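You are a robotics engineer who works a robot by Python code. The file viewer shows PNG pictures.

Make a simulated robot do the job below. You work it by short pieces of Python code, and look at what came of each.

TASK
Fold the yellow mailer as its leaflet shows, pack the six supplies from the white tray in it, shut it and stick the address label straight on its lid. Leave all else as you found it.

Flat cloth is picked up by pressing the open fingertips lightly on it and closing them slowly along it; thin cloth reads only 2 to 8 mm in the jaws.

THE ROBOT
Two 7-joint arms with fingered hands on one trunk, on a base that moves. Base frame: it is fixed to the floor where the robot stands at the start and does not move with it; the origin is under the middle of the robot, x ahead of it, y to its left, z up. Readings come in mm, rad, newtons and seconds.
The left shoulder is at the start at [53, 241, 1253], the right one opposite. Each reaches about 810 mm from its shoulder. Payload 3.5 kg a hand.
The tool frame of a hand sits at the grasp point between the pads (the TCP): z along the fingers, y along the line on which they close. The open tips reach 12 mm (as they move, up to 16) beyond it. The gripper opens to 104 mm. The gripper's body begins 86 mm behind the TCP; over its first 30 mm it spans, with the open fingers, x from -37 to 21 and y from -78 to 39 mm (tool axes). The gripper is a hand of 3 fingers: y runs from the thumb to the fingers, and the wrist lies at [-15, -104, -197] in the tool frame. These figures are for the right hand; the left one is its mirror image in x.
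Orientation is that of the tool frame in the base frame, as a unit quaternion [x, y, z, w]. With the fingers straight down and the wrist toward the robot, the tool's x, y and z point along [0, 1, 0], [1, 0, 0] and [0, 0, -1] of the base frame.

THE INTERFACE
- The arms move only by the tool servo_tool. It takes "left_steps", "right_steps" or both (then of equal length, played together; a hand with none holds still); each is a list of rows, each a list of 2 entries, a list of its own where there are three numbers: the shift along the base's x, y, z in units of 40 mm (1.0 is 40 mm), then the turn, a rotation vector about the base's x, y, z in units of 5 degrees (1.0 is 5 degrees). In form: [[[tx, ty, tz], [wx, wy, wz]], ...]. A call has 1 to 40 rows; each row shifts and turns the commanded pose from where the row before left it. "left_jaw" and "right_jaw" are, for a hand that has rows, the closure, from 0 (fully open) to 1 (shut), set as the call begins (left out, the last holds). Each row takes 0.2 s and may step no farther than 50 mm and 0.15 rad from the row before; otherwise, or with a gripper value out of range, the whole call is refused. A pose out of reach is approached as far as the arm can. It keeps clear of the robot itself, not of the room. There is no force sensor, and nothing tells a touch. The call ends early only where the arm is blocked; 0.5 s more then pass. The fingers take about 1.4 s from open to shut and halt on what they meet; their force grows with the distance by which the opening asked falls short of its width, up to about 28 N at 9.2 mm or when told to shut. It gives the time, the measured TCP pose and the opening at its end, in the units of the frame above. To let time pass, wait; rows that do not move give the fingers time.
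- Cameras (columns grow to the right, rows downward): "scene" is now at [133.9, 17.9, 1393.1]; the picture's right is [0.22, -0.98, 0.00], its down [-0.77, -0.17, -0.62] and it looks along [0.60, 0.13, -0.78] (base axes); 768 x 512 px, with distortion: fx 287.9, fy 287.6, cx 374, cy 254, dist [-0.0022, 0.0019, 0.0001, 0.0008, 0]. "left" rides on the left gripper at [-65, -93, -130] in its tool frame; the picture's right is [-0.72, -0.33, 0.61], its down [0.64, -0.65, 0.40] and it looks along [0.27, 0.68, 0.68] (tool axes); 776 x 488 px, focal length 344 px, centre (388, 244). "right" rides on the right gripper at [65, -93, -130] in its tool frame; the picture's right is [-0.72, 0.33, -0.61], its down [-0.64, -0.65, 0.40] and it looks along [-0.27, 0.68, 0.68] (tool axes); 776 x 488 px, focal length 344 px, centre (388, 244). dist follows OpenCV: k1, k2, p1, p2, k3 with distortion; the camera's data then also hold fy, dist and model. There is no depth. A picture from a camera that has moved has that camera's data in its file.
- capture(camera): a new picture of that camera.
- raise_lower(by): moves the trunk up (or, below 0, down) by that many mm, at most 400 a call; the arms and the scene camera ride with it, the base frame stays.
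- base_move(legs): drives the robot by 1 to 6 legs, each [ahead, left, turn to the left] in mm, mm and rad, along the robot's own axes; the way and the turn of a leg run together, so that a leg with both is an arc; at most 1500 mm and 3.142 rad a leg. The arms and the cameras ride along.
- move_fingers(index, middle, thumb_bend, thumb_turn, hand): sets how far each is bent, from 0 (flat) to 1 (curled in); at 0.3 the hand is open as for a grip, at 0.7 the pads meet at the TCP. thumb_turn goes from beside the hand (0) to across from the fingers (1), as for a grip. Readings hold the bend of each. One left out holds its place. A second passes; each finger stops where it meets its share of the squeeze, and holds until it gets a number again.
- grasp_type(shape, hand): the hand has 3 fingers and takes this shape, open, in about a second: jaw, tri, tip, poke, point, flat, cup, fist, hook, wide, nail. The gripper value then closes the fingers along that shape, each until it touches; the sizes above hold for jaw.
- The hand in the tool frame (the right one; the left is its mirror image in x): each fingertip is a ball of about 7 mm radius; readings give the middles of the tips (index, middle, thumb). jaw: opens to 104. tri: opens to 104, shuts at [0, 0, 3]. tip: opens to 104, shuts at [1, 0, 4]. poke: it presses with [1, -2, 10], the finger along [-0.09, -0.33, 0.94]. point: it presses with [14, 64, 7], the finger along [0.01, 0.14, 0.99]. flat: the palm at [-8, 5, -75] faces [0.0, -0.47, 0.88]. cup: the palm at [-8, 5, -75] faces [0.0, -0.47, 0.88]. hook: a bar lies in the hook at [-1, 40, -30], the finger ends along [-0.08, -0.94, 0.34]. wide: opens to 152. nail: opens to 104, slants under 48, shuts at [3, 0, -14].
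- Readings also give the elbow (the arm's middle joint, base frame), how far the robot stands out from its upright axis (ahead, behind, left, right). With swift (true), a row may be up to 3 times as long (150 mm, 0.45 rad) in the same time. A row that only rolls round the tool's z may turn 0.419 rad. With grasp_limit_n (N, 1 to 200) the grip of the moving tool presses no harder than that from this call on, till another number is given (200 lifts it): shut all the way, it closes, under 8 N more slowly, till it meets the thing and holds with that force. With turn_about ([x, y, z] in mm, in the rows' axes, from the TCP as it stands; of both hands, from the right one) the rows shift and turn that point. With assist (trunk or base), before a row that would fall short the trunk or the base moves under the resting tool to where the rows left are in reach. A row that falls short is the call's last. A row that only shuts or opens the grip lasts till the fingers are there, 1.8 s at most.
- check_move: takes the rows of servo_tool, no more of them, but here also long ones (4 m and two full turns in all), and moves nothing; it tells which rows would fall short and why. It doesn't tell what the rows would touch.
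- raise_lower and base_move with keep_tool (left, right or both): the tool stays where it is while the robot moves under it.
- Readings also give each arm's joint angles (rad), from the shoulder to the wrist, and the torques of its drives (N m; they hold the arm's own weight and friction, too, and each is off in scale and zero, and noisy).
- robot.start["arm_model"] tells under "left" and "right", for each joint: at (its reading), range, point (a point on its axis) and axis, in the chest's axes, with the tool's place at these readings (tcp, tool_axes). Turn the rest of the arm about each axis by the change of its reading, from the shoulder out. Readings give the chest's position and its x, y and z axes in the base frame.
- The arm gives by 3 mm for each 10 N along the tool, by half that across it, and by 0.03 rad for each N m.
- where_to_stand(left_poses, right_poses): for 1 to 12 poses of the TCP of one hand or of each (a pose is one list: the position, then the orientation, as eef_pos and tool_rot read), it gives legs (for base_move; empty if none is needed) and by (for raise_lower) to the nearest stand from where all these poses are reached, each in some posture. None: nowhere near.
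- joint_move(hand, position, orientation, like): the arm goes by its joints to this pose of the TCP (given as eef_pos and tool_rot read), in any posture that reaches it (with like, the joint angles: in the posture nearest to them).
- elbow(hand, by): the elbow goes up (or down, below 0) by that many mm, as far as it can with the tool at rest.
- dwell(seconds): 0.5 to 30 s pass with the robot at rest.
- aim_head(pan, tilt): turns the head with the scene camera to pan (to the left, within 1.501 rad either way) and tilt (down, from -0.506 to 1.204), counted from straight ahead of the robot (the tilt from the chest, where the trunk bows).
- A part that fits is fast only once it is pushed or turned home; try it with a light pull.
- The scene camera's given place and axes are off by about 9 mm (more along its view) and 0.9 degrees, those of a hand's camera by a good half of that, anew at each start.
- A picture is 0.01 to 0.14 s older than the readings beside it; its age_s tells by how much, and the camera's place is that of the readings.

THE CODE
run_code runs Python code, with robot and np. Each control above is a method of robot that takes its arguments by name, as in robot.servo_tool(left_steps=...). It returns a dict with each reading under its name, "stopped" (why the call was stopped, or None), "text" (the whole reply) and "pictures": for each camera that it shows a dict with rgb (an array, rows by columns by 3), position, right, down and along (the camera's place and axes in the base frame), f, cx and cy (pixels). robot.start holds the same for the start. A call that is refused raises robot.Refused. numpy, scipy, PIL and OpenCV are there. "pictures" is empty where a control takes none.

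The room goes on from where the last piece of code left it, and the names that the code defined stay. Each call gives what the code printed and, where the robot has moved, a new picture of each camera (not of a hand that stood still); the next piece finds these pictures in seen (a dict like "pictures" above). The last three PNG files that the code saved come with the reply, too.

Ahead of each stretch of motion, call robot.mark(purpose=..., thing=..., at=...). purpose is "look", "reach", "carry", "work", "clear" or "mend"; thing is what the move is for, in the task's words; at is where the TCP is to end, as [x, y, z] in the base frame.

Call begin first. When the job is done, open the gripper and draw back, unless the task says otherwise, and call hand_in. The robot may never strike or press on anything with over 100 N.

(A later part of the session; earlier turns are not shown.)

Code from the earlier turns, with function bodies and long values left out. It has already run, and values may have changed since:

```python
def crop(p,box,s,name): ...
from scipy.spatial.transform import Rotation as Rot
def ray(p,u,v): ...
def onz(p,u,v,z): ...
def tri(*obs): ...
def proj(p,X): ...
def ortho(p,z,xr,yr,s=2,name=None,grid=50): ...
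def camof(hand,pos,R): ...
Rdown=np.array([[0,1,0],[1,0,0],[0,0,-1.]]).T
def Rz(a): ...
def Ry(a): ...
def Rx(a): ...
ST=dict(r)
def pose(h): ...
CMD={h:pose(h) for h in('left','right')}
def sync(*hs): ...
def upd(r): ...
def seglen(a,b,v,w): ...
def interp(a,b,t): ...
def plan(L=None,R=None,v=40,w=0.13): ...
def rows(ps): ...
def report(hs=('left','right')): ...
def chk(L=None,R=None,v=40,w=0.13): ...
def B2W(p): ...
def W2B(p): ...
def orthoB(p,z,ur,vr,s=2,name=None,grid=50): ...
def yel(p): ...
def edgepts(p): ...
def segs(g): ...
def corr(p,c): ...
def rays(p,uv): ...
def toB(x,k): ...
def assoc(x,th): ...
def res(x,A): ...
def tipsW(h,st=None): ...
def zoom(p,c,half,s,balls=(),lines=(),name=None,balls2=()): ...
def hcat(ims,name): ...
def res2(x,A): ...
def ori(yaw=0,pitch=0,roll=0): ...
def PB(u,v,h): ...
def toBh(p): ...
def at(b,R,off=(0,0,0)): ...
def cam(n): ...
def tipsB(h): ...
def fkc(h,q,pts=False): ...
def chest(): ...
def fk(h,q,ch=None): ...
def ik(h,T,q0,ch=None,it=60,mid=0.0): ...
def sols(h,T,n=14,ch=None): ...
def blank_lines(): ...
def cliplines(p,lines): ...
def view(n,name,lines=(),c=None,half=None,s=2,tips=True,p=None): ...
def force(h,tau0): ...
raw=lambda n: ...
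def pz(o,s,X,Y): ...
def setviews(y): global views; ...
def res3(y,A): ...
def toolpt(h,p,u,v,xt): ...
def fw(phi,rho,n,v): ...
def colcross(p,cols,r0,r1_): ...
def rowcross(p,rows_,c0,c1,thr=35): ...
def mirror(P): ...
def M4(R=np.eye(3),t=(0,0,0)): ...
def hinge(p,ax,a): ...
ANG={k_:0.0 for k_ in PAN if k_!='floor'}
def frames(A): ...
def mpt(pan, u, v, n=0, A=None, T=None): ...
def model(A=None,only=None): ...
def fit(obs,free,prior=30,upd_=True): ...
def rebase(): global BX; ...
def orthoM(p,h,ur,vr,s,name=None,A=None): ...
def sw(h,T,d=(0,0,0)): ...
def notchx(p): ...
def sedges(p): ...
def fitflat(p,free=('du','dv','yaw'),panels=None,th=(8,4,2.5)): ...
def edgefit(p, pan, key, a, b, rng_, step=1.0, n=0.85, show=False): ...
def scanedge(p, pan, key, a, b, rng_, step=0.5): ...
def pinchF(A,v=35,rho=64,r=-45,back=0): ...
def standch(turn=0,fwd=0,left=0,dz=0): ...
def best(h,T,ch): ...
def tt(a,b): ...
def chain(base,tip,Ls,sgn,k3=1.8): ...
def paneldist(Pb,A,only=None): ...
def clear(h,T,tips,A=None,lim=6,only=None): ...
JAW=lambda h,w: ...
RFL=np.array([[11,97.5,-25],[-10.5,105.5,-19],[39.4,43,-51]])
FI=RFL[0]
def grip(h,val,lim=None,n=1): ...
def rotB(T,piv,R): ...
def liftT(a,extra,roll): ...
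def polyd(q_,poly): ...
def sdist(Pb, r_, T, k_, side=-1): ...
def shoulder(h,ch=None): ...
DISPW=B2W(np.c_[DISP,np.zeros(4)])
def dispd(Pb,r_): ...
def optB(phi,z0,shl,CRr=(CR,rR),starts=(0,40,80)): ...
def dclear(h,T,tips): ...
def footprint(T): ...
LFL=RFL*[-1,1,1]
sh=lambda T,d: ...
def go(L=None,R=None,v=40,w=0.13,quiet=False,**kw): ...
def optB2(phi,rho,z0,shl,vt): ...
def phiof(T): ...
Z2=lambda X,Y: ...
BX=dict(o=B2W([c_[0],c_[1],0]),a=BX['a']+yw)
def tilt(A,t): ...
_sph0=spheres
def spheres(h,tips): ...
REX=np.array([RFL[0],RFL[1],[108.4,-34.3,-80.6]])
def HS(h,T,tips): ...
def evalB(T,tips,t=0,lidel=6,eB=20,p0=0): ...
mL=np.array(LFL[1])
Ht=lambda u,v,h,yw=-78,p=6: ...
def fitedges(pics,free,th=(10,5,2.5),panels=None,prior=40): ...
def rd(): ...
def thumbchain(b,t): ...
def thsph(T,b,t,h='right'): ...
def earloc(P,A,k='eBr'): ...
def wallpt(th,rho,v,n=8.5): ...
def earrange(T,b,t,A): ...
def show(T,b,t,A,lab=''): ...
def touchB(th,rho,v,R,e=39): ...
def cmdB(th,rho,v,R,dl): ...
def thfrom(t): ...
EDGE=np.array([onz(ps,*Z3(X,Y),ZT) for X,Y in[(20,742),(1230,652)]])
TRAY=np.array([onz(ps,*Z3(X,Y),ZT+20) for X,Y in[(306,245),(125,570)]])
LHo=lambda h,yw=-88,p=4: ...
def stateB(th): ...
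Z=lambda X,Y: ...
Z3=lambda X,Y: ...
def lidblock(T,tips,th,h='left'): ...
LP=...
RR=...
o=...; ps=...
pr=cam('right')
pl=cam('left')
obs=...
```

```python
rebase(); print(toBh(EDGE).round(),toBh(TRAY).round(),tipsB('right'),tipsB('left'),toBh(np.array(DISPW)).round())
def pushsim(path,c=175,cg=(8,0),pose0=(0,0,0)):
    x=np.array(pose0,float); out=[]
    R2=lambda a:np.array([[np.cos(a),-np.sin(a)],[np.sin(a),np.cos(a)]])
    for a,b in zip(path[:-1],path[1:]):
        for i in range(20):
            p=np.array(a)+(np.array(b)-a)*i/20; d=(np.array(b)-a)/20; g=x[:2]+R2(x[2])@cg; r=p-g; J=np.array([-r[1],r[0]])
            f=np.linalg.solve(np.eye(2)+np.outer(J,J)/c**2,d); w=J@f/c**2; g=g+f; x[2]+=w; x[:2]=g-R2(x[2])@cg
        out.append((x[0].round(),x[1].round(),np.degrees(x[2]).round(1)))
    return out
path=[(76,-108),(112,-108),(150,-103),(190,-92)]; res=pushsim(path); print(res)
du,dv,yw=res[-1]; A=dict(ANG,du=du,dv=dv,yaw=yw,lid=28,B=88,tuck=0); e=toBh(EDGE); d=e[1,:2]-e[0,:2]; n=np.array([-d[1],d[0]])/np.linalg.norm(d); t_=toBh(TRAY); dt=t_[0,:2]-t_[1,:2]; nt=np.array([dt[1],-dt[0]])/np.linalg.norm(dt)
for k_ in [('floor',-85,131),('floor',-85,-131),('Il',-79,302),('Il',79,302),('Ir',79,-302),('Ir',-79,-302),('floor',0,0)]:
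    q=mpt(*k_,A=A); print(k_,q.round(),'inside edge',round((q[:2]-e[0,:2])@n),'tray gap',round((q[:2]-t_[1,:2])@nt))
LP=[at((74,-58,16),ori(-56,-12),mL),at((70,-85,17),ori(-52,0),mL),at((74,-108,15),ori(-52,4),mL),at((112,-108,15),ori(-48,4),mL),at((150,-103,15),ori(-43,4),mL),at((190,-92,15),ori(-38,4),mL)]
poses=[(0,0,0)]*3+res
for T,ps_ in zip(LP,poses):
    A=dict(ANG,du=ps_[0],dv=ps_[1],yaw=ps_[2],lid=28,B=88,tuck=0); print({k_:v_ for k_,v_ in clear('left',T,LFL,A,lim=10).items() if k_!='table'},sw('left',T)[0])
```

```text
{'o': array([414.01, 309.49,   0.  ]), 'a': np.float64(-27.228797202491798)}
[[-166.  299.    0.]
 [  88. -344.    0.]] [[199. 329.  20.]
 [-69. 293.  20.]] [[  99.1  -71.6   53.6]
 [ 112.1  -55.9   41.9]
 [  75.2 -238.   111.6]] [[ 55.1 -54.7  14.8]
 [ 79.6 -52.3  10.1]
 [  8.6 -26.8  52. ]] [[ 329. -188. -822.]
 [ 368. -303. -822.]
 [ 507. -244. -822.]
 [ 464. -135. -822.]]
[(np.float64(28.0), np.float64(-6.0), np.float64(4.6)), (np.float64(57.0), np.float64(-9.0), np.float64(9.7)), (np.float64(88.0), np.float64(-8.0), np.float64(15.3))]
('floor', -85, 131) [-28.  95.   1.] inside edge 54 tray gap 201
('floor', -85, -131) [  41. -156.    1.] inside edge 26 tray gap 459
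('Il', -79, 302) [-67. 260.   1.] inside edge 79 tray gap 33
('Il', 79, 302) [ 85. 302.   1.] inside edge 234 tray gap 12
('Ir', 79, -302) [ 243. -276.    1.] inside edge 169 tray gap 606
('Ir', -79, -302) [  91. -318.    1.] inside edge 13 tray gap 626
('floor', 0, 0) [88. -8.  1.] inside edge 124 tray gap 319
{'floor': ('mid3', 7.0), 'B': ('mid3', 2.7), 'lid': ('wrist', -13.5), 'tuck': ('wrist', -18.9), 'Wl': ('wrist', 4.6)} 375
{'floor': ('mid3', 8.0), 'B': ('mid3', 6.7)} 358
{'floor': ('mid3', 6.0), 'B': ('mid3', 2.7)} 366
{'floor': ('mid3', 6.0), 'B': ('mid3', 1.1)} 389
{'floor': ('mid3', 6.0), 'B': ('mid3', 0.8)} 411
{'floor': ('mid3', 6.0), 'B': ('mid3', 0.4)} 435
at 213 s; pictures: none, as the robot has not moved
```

```python
RR=[at((122,-76,72),ori(104,16,18),FI),at((140,-80,80),ori(102,16,12),FI),at((150,-82,82),ori(102,16,10),FI),at((178,-80,82),ori(105,16,10),FI),at((205,-74,82),ori(108,16,10),FI),at((232,-66,82),ori(110,16,10),FI)]
print([dclear('right',T,REX) for T in RR],[sw('right',T)[0] for T in RR])
o=chk(L=LP,R=RR,v=16,w=0.08)
robot.mark(purpose='mend',thing='yellow mailer: slide it back from the table edge',at=[float(x) for x in LP[-1][0]])
if 'every row' in o['text']:
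    o=go(L=LP,R=RR,v=16,w=0.08); sync('right'); print(tipsB('right'),tipsB('left'))
    ANG.update(du=88,dv=-8,yaw=15,lid=28,B=88,tuck=0)
    ps=view('scene','s.png',model(),c=(370,270),half=(230,170),s=3)
```

```text
[('wrist', 91.1), ('wrist', 104.3), ('wrist', 102.6), ('wrist', 75.1), ('palm', 53.4), ('palm', 41.1)] [447, 435, 437, 473, 508, 540]
every row is in reach
left fingertips at the last pose, as now bent (base frame): [[517.0, 137.0, 858.0], [548.0, 136.0, 862.0], [466.0, 178.0, 873.0]]
right fingertips at the last pose, as now bent (base frame): [[596.0, 149.0, 902.0], [610.0, 157.0, 889.0], [486.0, 11.0, 937.0]]
left [487.7 227.2 818.1] err [-0.1 -3.5  7.7] rot err [-3.  -1.4  0.3] w 51.8 q [1.473, 0.154, -1.984, 1.71, 0.567, -0.586, 1.004]
right [584.   58.9 847. ] err [-1.7  0.8 -4.3] rot err [-2.1  0.5  0.3] w 159.1 q [0.845, 0.632, -0.429, 1.0, 1.646, -1.649, -1.395]
[[ 228.7  -65.3   72.9]
 [ 244.3  -45.2   69.3]
 [ 200.5 -232.9  116.6]] [[ 170.2 -106.5   34.5]
 [ 191.7  -93.1   29.9]
 [ 108.5  -91.7   51.7]]
at 217 s; pictures: scene, right, left, s.png
```

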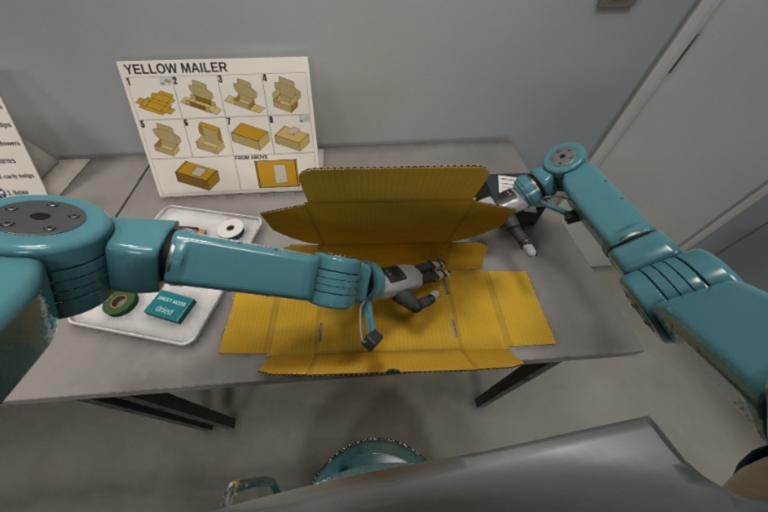

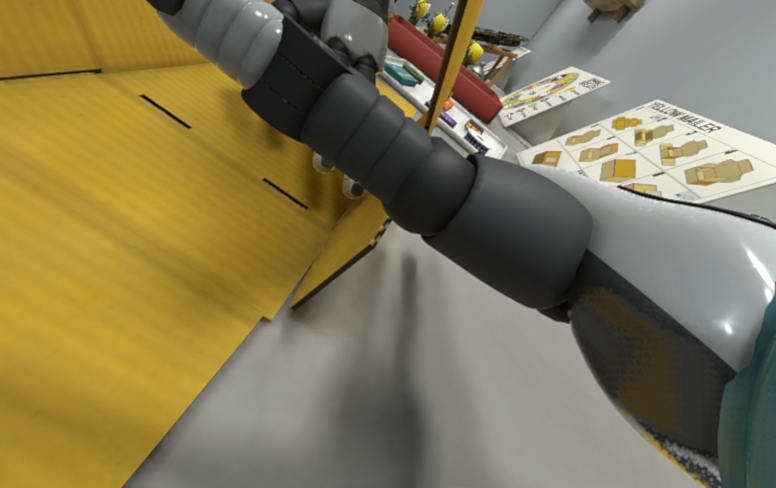

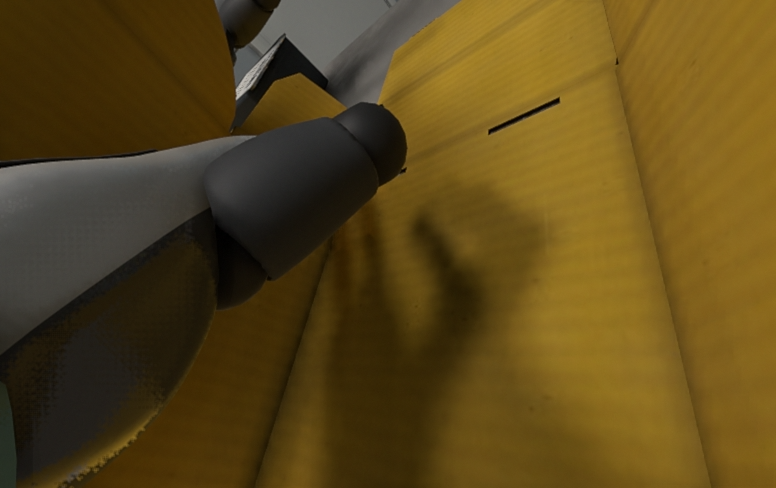

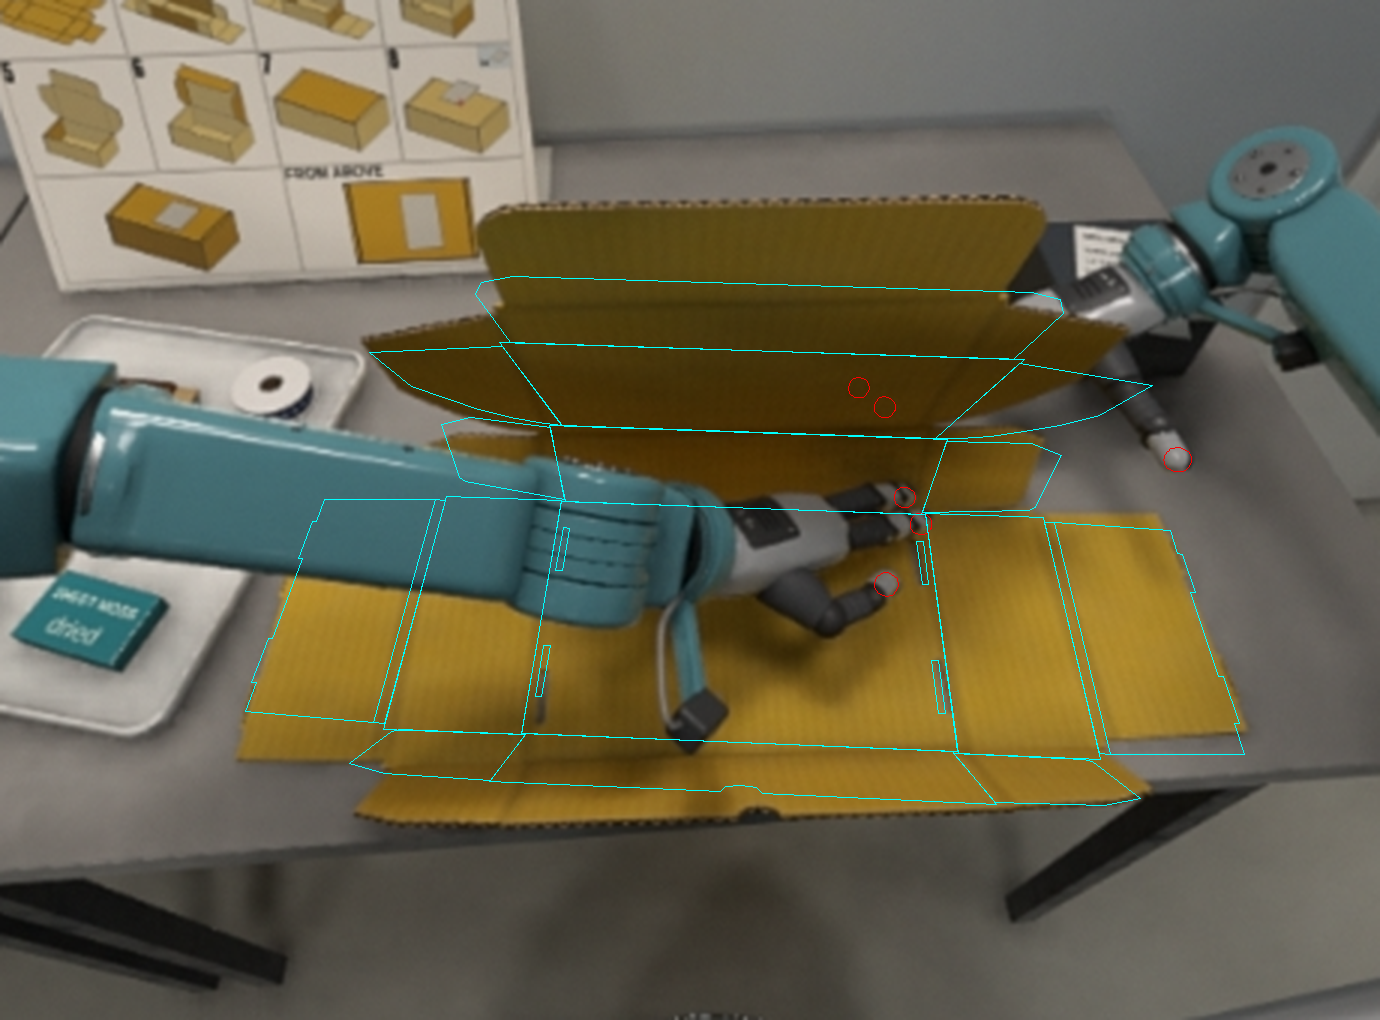

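```python
sync('left'); ps=cam('scene'); pr=cam('right'); pl=cam('left')
Z3=lambda X,Y:np.array(pz((140,100),3,X,Y))
obs=[(ps,Z3(1130,327),('Wr',300,-193.5)),(ps,Z3(361,339),('Wl',300,193.5)),(ps,Z3(1008,295),('lid',332,-120)),(ps,Z3(499,305),('lid',332,120)),(ps,Z3(1045,438),('eBr',149,-208)),(ps,Z3(431,444),('eBl',149,208)),(ps,Z3(1012,196),('tuck',409,-96)),(ps,Z3(512,205),('tuck',409,96)),
(ps,Z3(354,814),('eFl',-149,208)),(ps,Z3(1152,792),('eFr',-149,-208)),(ps,Z3(237,760),('Il',-79,302)),(ps,Z3(1158,514),('Ir',79,-302)),(ps,Z3(1246,732),('Ir',-79,-302)),(ps,Z3(541,722),('floor',-62,124)),(ps,Z3(760,808),('F',-157,0)),
(pr,np.array([269,321.]),('Sr',86,-215)),(pr,np.array([291,309.]),('eBr',88,-206)),(pr,np.array([372,245.]),('eBr',149,-208)),(pr,np.array([140,95.]),('floor',-62,-124)),(pr,np.array([190,128.]),('floor',-27.5,-124)),(pr,np.array([263,179.]),('floor',27.5,-124)),(pr,np.array([308,209.]),('floor',62,-124)),
(pl,np.array([489,132.]),('floor',-27.5,-124)),(pl,np.array([560,100.]),('floor',-62,-124))]
ANG.update(B=80,yaw=20); fit(obs,['du','dv','yaw','B','lid','Wr','Wl','F','eBr','eBl','tuck'],prior=40)
rebase(); print(toBh(EDGE).round(),toBh(TRAY).round(),tipsB('right'),tipsB('left'),toBh(np.array(DISPW)).round()[:,:2])
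print(toBh(np.array([shoulder(h,chest()) for h in('left','right')])).round(), toBh(np.array([[83.5,343,900]])).round())
view('scene','s.png',model(),c=(370,270),half=(230,170),s=3,p=ps)
def invori(R):
    M=Rz(-BX['a'])@R@Rdown.T; a=Rot.from_matrix(M).as_euler('ZYX',degrees=True); return round(a[0],1),round(-a[1],1),round(a[2],1)
print(invori(CMD['left'][1]),invori(CMD['right'][1]))
```

```text
{'du': 78.3, 'dv': -9.6, 'yaw': 19.2, 'B': 80.6, 'lid': 26.4, 'Wr': 0.9, 'Wl': -1.1, 'F': 52.6, 'eBr': -4.4, 'eBl': -13.8, 'tuck': 1.6} res [0.5 0.7 0.7 2.  0.7 1.4 0.3 0.1 0.6 0.6 1.6 1.2 0.5 1.8 0.9 1.  3.4 3.  1.  1.4 0.9 1.8 3.4 3.5]
{'o': array([479.27, 265.14,   0.  ]), 'a': np.float64(-7.989295333960829)}
[[-129.  372.   -0.]
 [-101. -319.   -0.]] [[225. 280.  20.]
 [-39. 334.  20.]] [[ 123.6 -102.1   72.9]
 [ 144.9  -88.3   69.3]
 [  41.7 -251.1  116.6]] [[  54.8 -121.8   34.5]
 [  79.5 -116.2   29.9]
 [   1.4  -87.4   51.7]] [[ 178. -251.]
 [ 177. -373.]
 [ 328. -362.]
 [ 322. -246.]]
[[-369.  271.  374.]
 [-300. -205.  374.]] [[-403.   22.   78.]]
(np.float64(-56.9), np.float64(7.3), np.float64(0.0)) (np.float64(91.0), np.float64(13.8), np.float64(10.2))
at 217 s; pictures: s.png
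```

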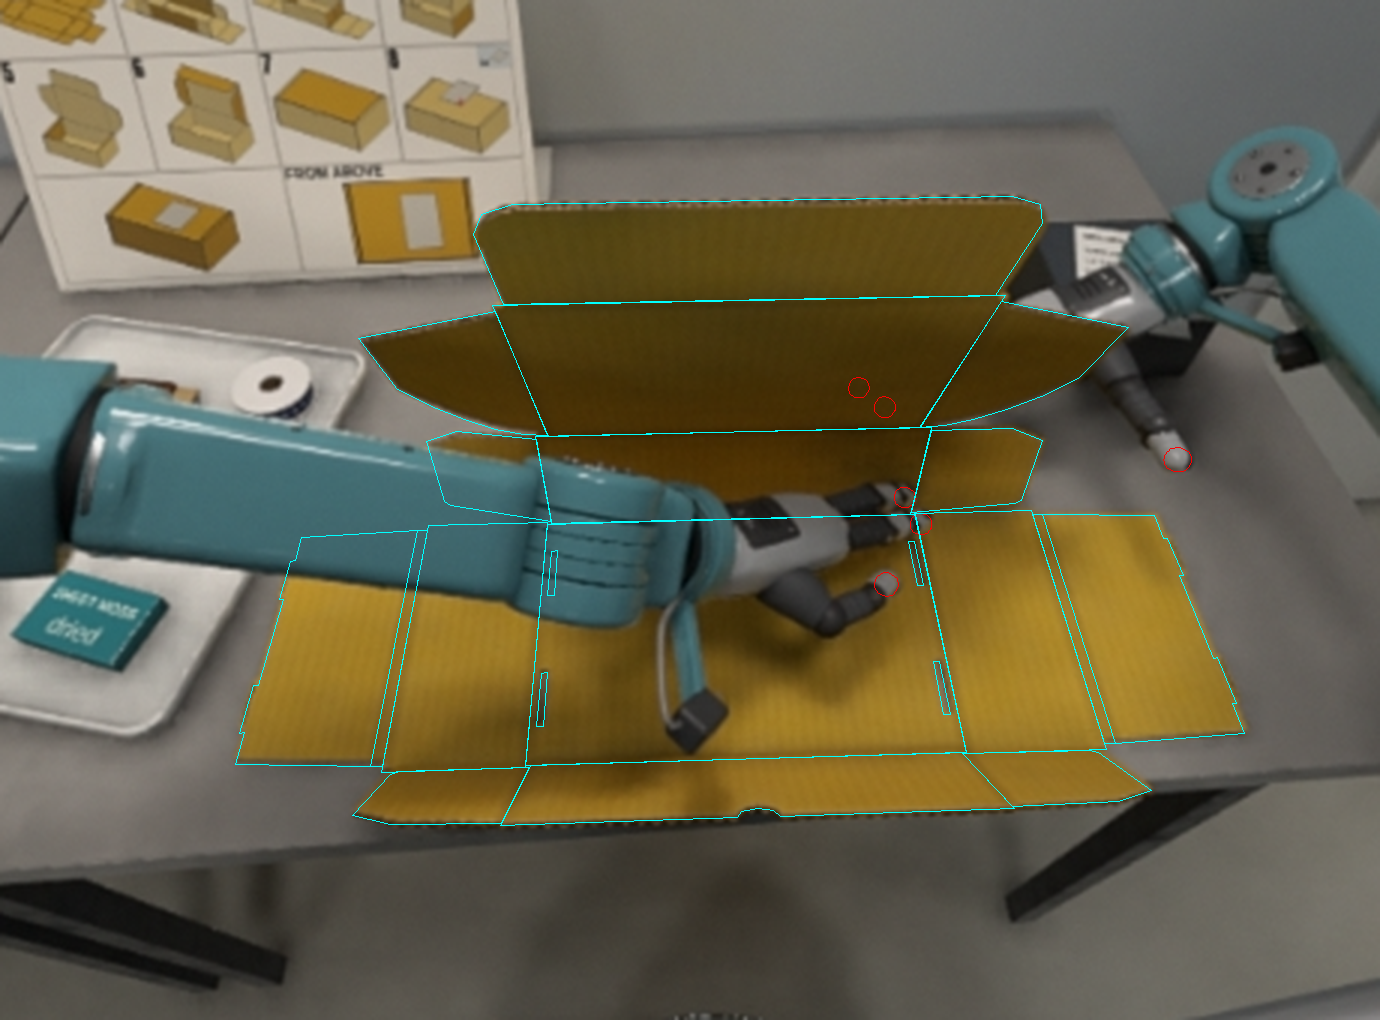

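```python
LP=[at((40,-108,24),ori(-60,5),mL),at((37,-108,-13),ori(-64,3),mL),at((37,-108,-14),ori(-78,1),mL),at((37,-108,-14),ori(-90,0),mL),None]
RR=[at((116,-90,72),ori(93,15,18),FI),at((106,-88,72),ori(94,16,22),FI),at((92,-88,72),ori(94,16,24),FI),at((78,-88,70),ori(94,16,24),FI),at((66,-88,67),ori(94,16,24),FI)]
for yw,th in((-64,81),(-78,88),(-90,96),(-90,103)): print(lidblock(at((37,-108,7),ori(yw,3),mL),LFL,th))
o=chk(L=LP,R=RR,v=[24,14,12,12,8],w=0.07)
robot.mark(purpose='mend',thing='yellow mailer: bend the lid back upright',at=[float(x) for x in LP[-2][0]])
if 'every row' in o['text']:
    o=go(L=LP,R=RR,v=[24,14,12,12,8],w=0.07); print(tipsB('right'),tipsB('left'))
    ps=view('scene','s.png',model(dict(ANG,B=102,lid=-17)),c=(370,270),half=(230,170),s=3)
```

```text
(np.float64(45.0), 'tuck', np.str_('wrist'), [-55.0, 90.0, 174.0])
(np.float64(26.0), 'lid', np.str_('wrist'), [-4.0, 107.0, 174.0])
(np.float64(-14.0), 'lid', np.str_('wrist'), [41.0, 111.0, 174.0])
(np.float64(-27.0), 'lid', np.str_('wrist'), [41.0, 111.0, 174.0])
every row is in reach
left fingertips at the last pose, as now bent (base frame): [[480.0, 164.0, 816.0], [502.0, 152.0, 810.0], [461.0, 223.0, 840.0]]
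right fingertips at the last pose, as now bent (base frame): [[531.0, 167.0, 886.0], [551.0, 181.0, 878.0], [457.0, 19.0, 941.0]]
left [507.7 256.  797.5] err [ 2.5 -3.   8.8] rot err [-3.5 -0.3  0.2] w 52.6 q [1.772, -0.119, -2.513, 1.347, 0.307, 0.293, 1.293]
right [527.3  80.8 835.4] err [ 1.  -2.  -0.2] rot err [ 0.1  0.2 -0.7] w 160.9 q [0.796, 0.592, -0.454, 0.974, 1.7, -1.805, -1.318]
[[  68.9  -89.    69.1]
 [  85.8  -74.6   57.7]
 [  13.1 -248.1  121. ]] [[  17.5 -103.9   12.4]
 [  38.2 -113.5    5.9]
 [ -11.   -44.3   27.7]]
at 221 s; pictures: scene, right, left, s.png
```

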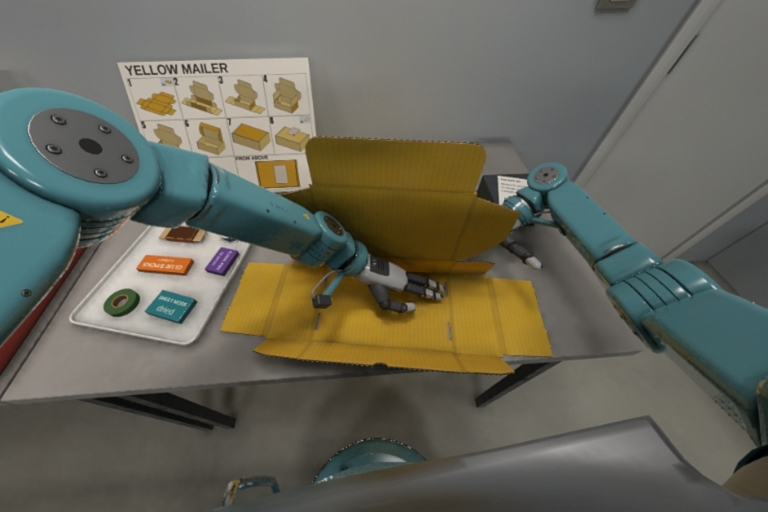

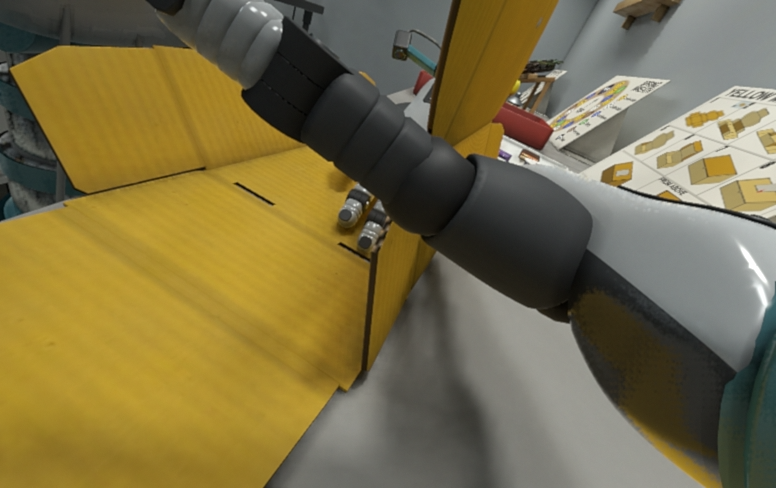

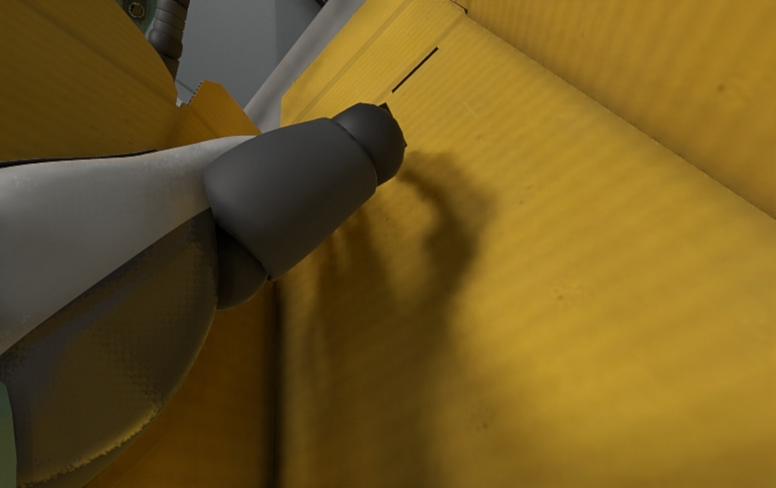

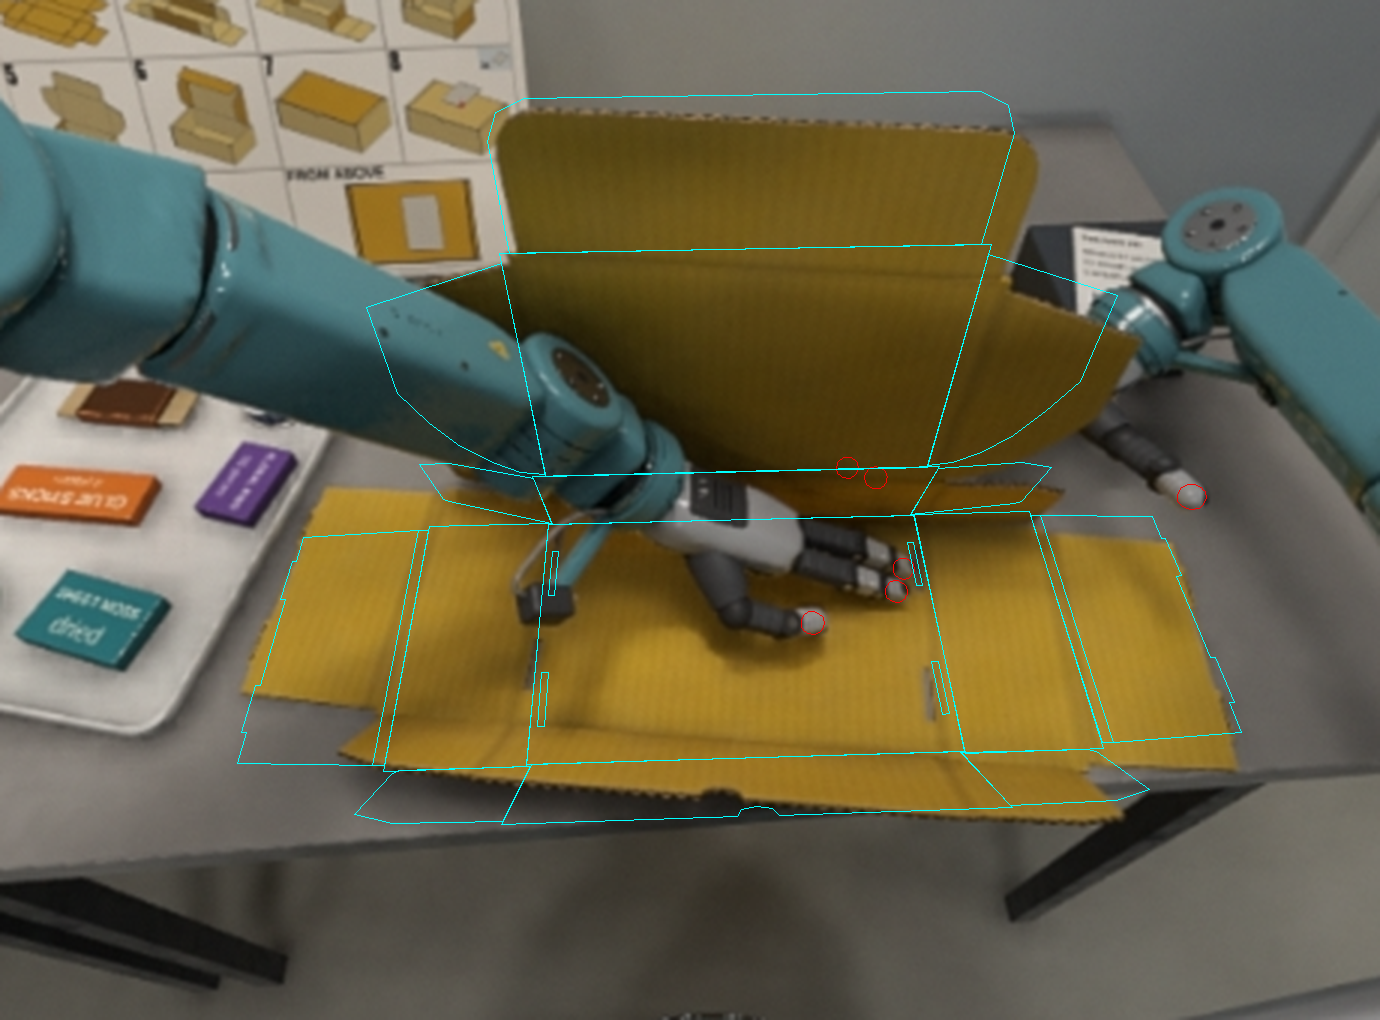

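```python
pr=cam('right'); pl=cam('left'); ps=cam('scene')
obs=[(ps,Z3(1142,341),('Wr',300,-193.5)),(ps,Z3(1004,278),('lid',332,-120)),(ps,Z3(504,255),('lid',332,120)),(ps,Z3(1066,489),('eBr',149,-208)),(ps,Z3(1005,129),('tuck',409,-96)),(ps,Z3(532,109),('tuck',409,96)),
(ps,Z3(337,753),('eFl',-149,208)),(ps,Z3(1125,816),('eFr',-149,-208)),(ps,Z3(241,693),('Il',-79,302)),(ps,Z3(324,489),('Il',79,302)),(ps,Z3(1168,541),('Ir',79,-302)),(ps,Z3(1238,770),('Ir',-79,-302)),(ps,Z3(527,688),('floor',-62,124)),(ps,Z3(931,720),('floor',-62,-124)),(ps,Z3(720,791),('F',-157,0)),
(pr,np.array([347,391.]),('Sr',86,-215)),(pr,np.array([365,371.]),('eBr',88,-206)),(pr,np.array([374,251.]),('eBr',149,-208)),(pr,np.array([235,183.]),('floor',-62,-124)),(pr,np.array([274,205.]),('floor',-27.5,-124)),(pr,np.array([339,243.]),('floor',27.5,-124)),(pr,np.array([11,68.]),('eFr',-149,-208)),
(pl,np.array([393,92.]),('floor',-27.5,-124)),(pl,np.array([438,48.]),('floor',-62,-124))]
ANG.update(B=100,lid=-10,yaw=-6,du=10); fit(obs,['du','dv','yaw','B','lid','Wr','F','eBr','tuck'],prior=40)
print(ST['right_joint torques'],ST['right_fingertips'],ST['left_joint torques'],ST['left_fingertips'])
```

```text
{'du': 7.4, 'dv': 4.7, 'yaw': -6.2, 'B': 106.0, 'lid': -16.3, 'Wr': 2.5, 'F': 53.9, 'eBr': -3.6, 'tuck': 0.5} res [1.1 0.8 0.6 1.9 1.6 0.8 0.7 1.1 2.  0.9 1.8 1.5 2.  1.3 0.9 0.3 2.6 3.9 0.3 0.6 0.5 1.8 0.5 1. ]
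[11.47, 3.05, 1.83, 3.76, 0.88, -0.79, -0.11] [[11.4, 98.9, -26.9], [-10.7, 108.7, -20.8], [108.5, -36.4, -85.1]] [13.15, -0.87, -0.07, -0.81, -0.65, -1.28, 0.36] [[-11.8, 100.8, -30.9], [8.8, 110.0, -23.5], [-39.8, 42.1, -50.1]]
at 221 s; pictures: none, as the robot has not moved
```

```python
rebase()
upd(robot.dwell(seconds=10))
b0=toBh((CMD['right'][0]+CMD['right'][1]@FI)[None])[0]; print(b0,invori(CMD['right'][1]),invori(CMD['left'][1]),toBh((CMD['left'][0]+CMD['left'][1]@mL)[None]))
RR=[at((92,-90,70),ori(99,16,22),FI),at((112,-104,72),ori(96,14,16),FI),at((118,-170,78),ori(90,10,8),FI)]
print([dclear('right',T,REX) for T in RR])
robot.mark(purpose='clear',thing='yellow mailer: leave the back wall',at=[float(x) for x in RR[-1][0]])
o=go(R=RR,v=[8,14,30],w=0.07)
ps=view('scene','s.png',model(dict(ANG,B=95,lid=-3)),c=(370,270),half=(230,170),s=3)
```

```text
{'o': array([487.24, 268.74,   0.  ]), 'a': np.float64(-14.15464361835242)}
[ 68.23 -85.84  67.  ] (np.float64(100.2), np.float64(16.0), np.float64(24.0)) (np.float64(-83.8), np.float64(-0.0), np.float64(0.0)) [[  41.54 -108.84  -14.  ]]
[('wrist', 23.5), ('palm', 34.3), ('palm', 53.6)]
right [545.1 -15.9 855.7] err [ 0.2 -0.5 -1.2] rot err [-0.2 -0.3  0.3] w 159.6 q [0.63, 0.852, -0.304, 1.225, 1.71, -1.583, -1.333]
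at 234 s; pictures: scene, right, s.png
```

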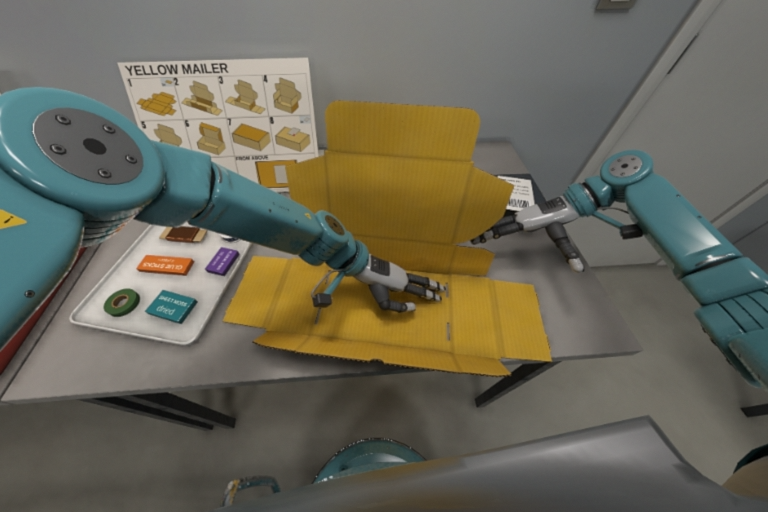

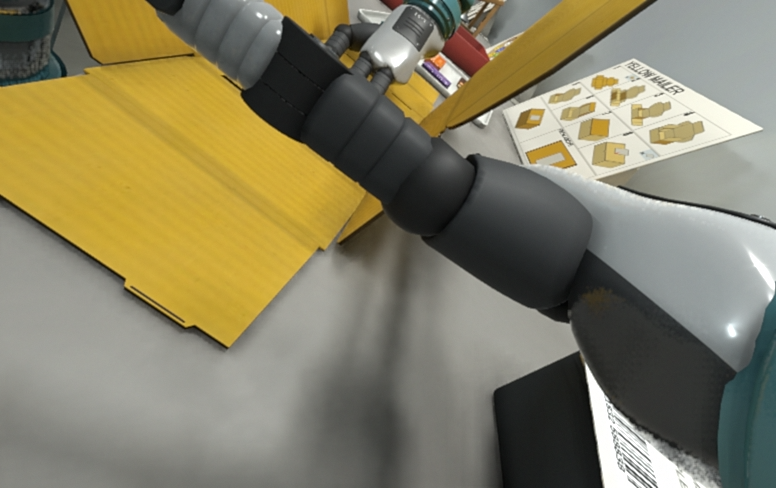

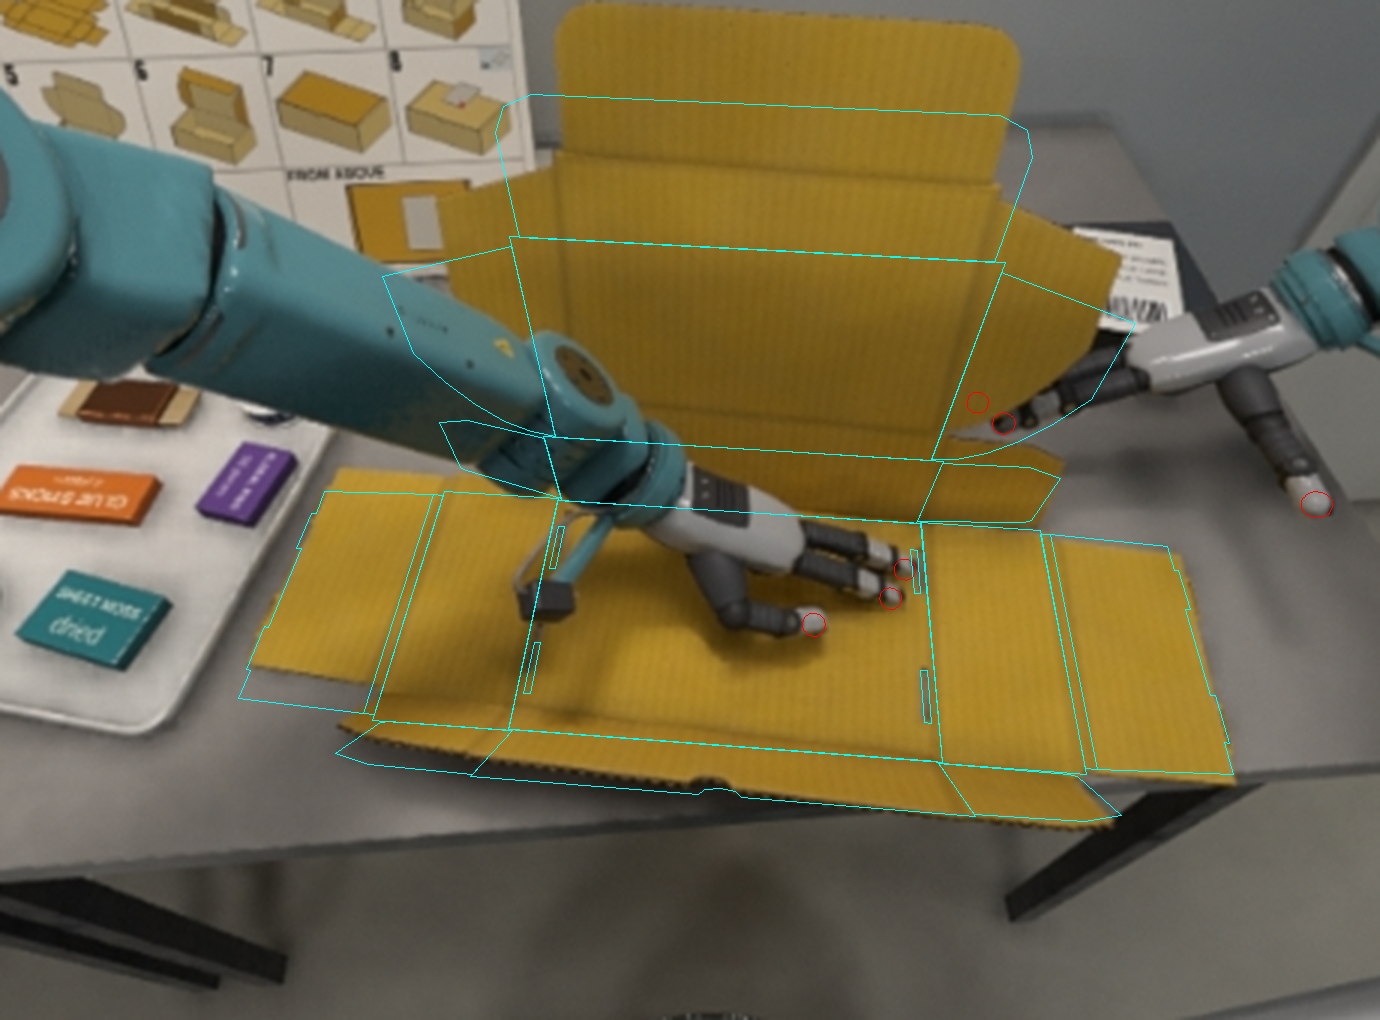

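```python
pr=cam('right'); pl=cam('left'); ps=cam('scene')
obs=[(ps,Z3(1124,262),('Wr',300,-193.5)),(ps,Z3(436,196),('Wl',300,193.5)),(ps,Z3(1000,185),('lid',332,-120)),(ps,Z3(553,152),('lid',332,120)),(ps,Z3(1064,463),('eBr',149,-208)),(ps,Z3(990,24),('tuck',409,-96)),(ps,Z3(951,436),('lid',168,-120)),
(ps,Z3(337,725),('eFl',-149,208)),(ps,Z3(1114,825),('eFr',-149,-208)),(ps,Z3(251,665),('Il',-79,302)),(ps,Z3(339,467),('Il',79,302)),(ps,Z3(1180,553),('Ir',79,-302)),(ps,Z3(1236,786),('Ir',-79,-302)),(ps,Z3(526,674),('floor',-62,124)),(ps,Z3(928,720),('floor',-62,-124)),(ps,Z3(710,779),('F',-157,0)),
(pr,np.array([326,251.]),('Sr',86,-215)),(pr,np.array([340,243.]),('eBr',88,-206)),(pr,np.array([228,348.]),('Ir',79,-302)),(pr,np.array([85,69.]),('Sr',-86,-215)),(pr,np.array([440,131.]),('lid',168,-120))]
ANG.update(B=82,lid=-10,yaw=-2,du=4); fit(obs,['du','dv','yaw','B','lid','Wr','Wl','F','eBr','tuck'],prior=40)
view('right','r.png',model(),p=pr,s=1.5); view('left','l.png',model(),p=pl,s=1.5)
```

```text
{'du': 6.2, 'dv': -0.2, 'yaw': -2.8, 'B': 79.8, 'lid': -4.5, 'Wr': 7.5, 'Wl': -2.0, 'F': 52.5, 'eBr': -4.4, 'tuck': 1.0} res [0.3 0.4 0.7 0.8 0.3 1.1 5.1 0.6 1.1 1.3 0.7 1.6 1.8 0.3 1.8 0.3 2.2 4.1 1.3 2.9 3.6]
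at 234 s; pictures: r.png, l.png
```

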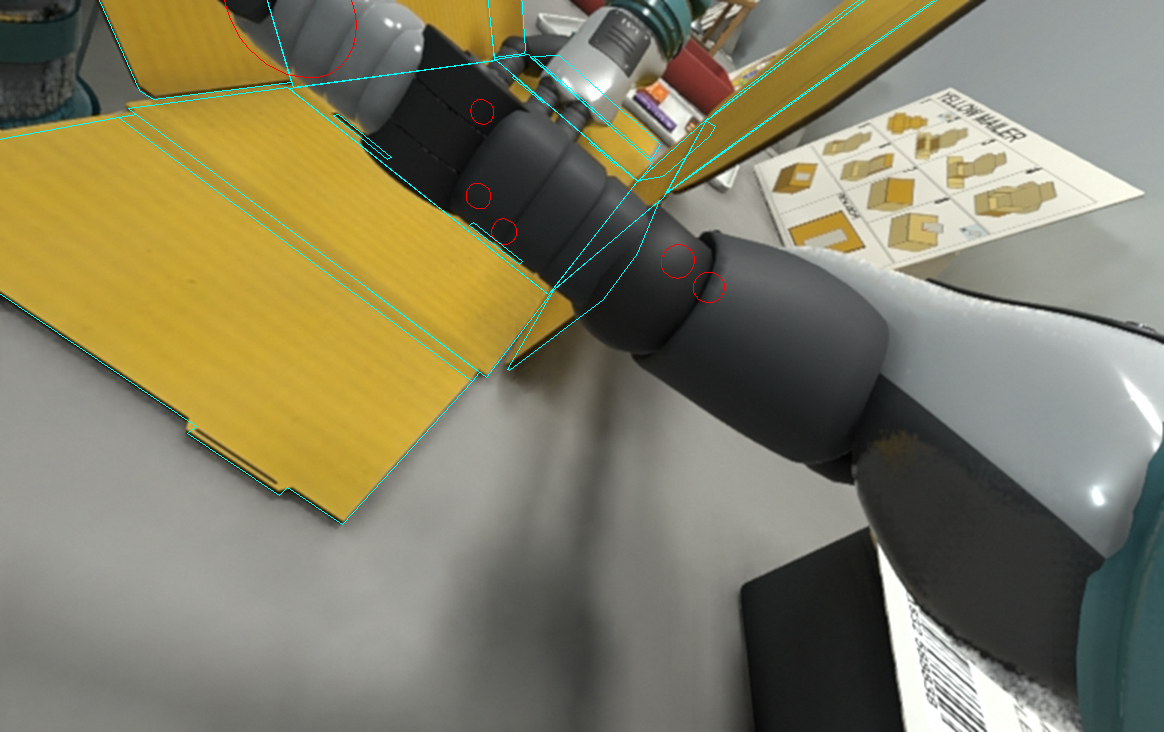

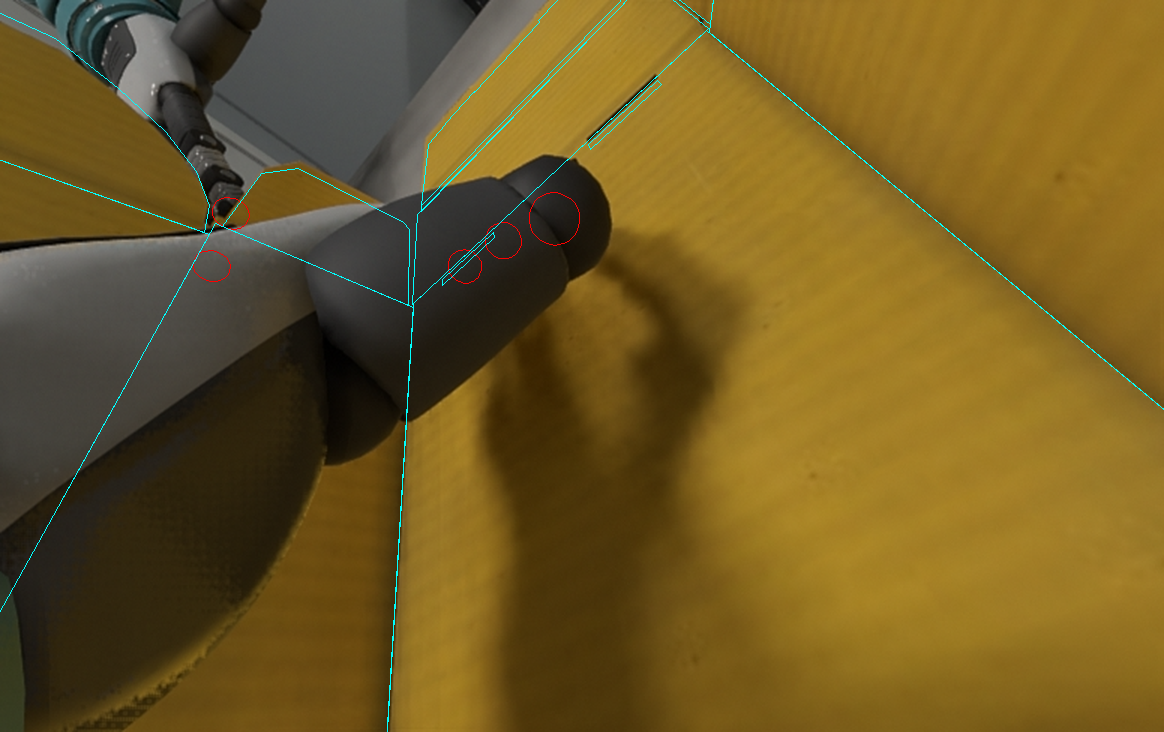

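```python
rebase(); ANG.update(Wr=2,Wl=-2,B=78)
print(toBh(EDGE).round(),toBh(TRAY).round(),tipsB('right'),tipsB('left'),toBh(np.array([shoulder(h,chest()) for h in('left','right')])).round())
_sph1=spheres
def spheres(h,tips):
    # tips[2] may be (bend, turn, nan) for the thumb model
    if not np.isnan(tips[2][2]): return _sph1(h,tips)
    N,C,r_=_sph0(h,[tips[0],tips[1],[0,-60,2]]); c=thumbchain(tips[2][0],tips[2][1])*[1 if h=='right' else -1,1,1]; C=C.copy()
    for j,n in enumerate(('th1','th2','th3')):
        ii=[i for i,x in enumerate(N) if x==n]
        for k_,i in enumerate(ii): s_=k_/(len(ii)-1); C[i]=c[j]*(1-s_)+c[j+1]*s_
    return N,C,r_
RSL=np.array([RFL[0],RFL[1],[1,1,np.nan]]); LSL=np.array([LFL[0],LFL[1],[1,1,np.nan]]); mR=np.array(RFL[1])
def fpt(th,rho,v,n=8.3):
    t=np.radians(th); return (-84.3-rho*np.cos(t)-n*np.sin(t),v,0.85+rho*np.sin(t)-n*np.cos(t))
def cl(h,T,tips,A=None,lim=8): return {k_:(str(v_[0]),v_[1]) for k_,v_ in clear(h,T,tips,A,lim).items() if k_!='table' or v_[1]<2}
LA=[at((36,-105,26),ori(-82,2),mL),at((0,-20,55),ori(-80,4),mL),at((-70,60,98),ori(-80,10),mL),at((-150,90,92),ori(-80,15),mL),at((-152,88,48),ori(-80,16),mL)]
RA=[at((120,-225,84),ori(90,8,4),mR),at((105,-235,86),ori(90,6,0),mR),at((60,-215,75),ori(90,3),mR),at((50,-90,45),ori(90,1),mR),at((50,15,24),ori(90,0),mR)]
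for T,U in zip(LA,RA): print('L',cl('left',T,LFL),sw('left',T)[0],'R',cl('right',U,REX),cl('right',U,RSL),dclear('right',U,REX),sw('right',U)[0])
Hr=lambda h,u=50,v=15,p=0:at((u,v,h),ori(90,p),mR)
print(cl('right',Hr(9),RSL,dict(ANG,F=143),12))
FP=[(60,70,2,-80,16,0),(75,68,3,-84,15,4),(92,68,4,-88,14,8),(110,68,6,-90,12,10),(127,68,8,-90,10,10),(143,68,10,-90,10,10)]
for th,rho,dl,yw,p,rl in FP:
    T=at(fpt(th,rho,88),ori(yw,p,rl),mL); print(th,cl('left',T,LSL,dict(ANG,F=th)),sw('left',T)[0])
```

```text
{'o': array([493.22, 267.04,   0.  ]), 'a': np.float64(-16.997594831454826)}
[[-199.  341.   -0.]
 [ -63. -336.   -0.]] [[ 166.  306.   20.]
 [-104.  318.   20.]] [[ 118.8 -165.2   76.7]
 [ 139.9 -151.    71.5]
 [  39.2 -313.4  125.2]] [[  18.2 -103.     6.8]
 [  42.7 -113.     4.9]
 [ -17.4  -52.1   26.7]] [[-422.  204.  377.]
 [-279. -255.  378.]]
L {} 477 R {} {} ('mid3', 75.8) 485
L {} 419 R {} {} ('mid3', 91.3) 460
L {} 356 R {} {} ('mid3', 135.5) 410
L {} 315 R {} {} ('palm', 144.0) 372
L {} 341 R {} {} ('wrist', 150.2) 381
{'floor': ('mid3', -0.0), 'table': ('mid3', 1.7)}
60 {'F': ('mid2', -5.6)} 354
75 {'F': ('mid2', -1.9)} 363
92 {'F': ('mid3', 0.1)} 378
110 {'F': ('mid3', 0.1), 'eFl': ('th2', 2.8)} 393
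127 {'F': ('mid3', 0.1), 'eFl': ('th2', 0.9)} 407
143 {'F': ('mid3', 0.1), 'eFl': ('th2', -2.3)} 425
at 234 s; pictures: none, as the robot has not moved
```

```python
RA=RA+[Hr(-14)]; LA=LA+[at(fpt(56,74,88,16),ori(-78,17),mL)]
o=chk(L=LA,R=RA,v=36)
FW=[at(fpt(th,rho,88,8.3-dl),ori(yw,p,0),mL) for th,rho,dl,yw,p,rl in [(75,70,-1,-82,15,4),(92,68,4,-88,14,8),(110,68,6,-90,12,10),(127,68,8,-90,10,10),(143,67,10,-90,10,10)]]
robot.mark(purpose='reach',thing='yellow mailer: hold the floor, reach the front wall',at=[float(x) for x in LA[-1][0]])
if 'every row' in o['text']:
    upd(robot.move_fingers(index=0,middle=0,thumb_bend=1,thumb_turn=1,hand='right')); print(ST['right_fingertips'])
    o=go(L=LA,R=RA,v=[24,40,40,40,36,14]); print(tipsB('right'),tipsB('left'))
    ps=view('scene','s.png',model(),c=(370,290),half=(230,170),s=3)
    o=chk(L=FW,v=12)
```

```text
every row is in reach
left fingertips at the last pose, as now bent (base frame): [[365.0, 404.0, 881.0], [387.0, 389.0, 883.0], [343.0, 466.0, 887.0]]
right fingertips at the last pose, as now bent (base frame): [[521.0, 264.0, 812.0], [546.0, 268.0, 808.0], [391.0, 166.0, 872.0]]
[[12.0, 96.8, -25.2], [-10.7, 108.7, -20.8], [39.7, 33.7, -37.4]]
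left [383.8 486.6 826.6] err [-0.1 -1.1  0.7] rot err [-0.3  0.  -0.2] w 50.8 q [1.604, 1.04, -2.295, 2.073, -0.559, 0.351, 1.353]
right [508.4 169.2 791.8] err [3.9 0.3 3.1] rot err [ 2.6 -1.2 -0.1] w 52.3 q [0.403, 0.691, -0.524, 1.82, 1.199, -1.157, -0.782]
[[ 31.7   9.2   5. ]
 [ 52.9  23.8   6.7]
 [  3.4 -49.6  18.1]] [[-163.2   93.1   57.1]
 [-138.8   86.8   54.5]
 [-202.4  144.9   64.8]]
every row is in reach
left fingertips at the last pose, as now bent (base frame): [[472.0, 377.0, 867.0], [490.0, 360.0, 863.0], [462.0, 440.0, 882.0]]
at 240 s; pictures: scene, right, left, s.png
```

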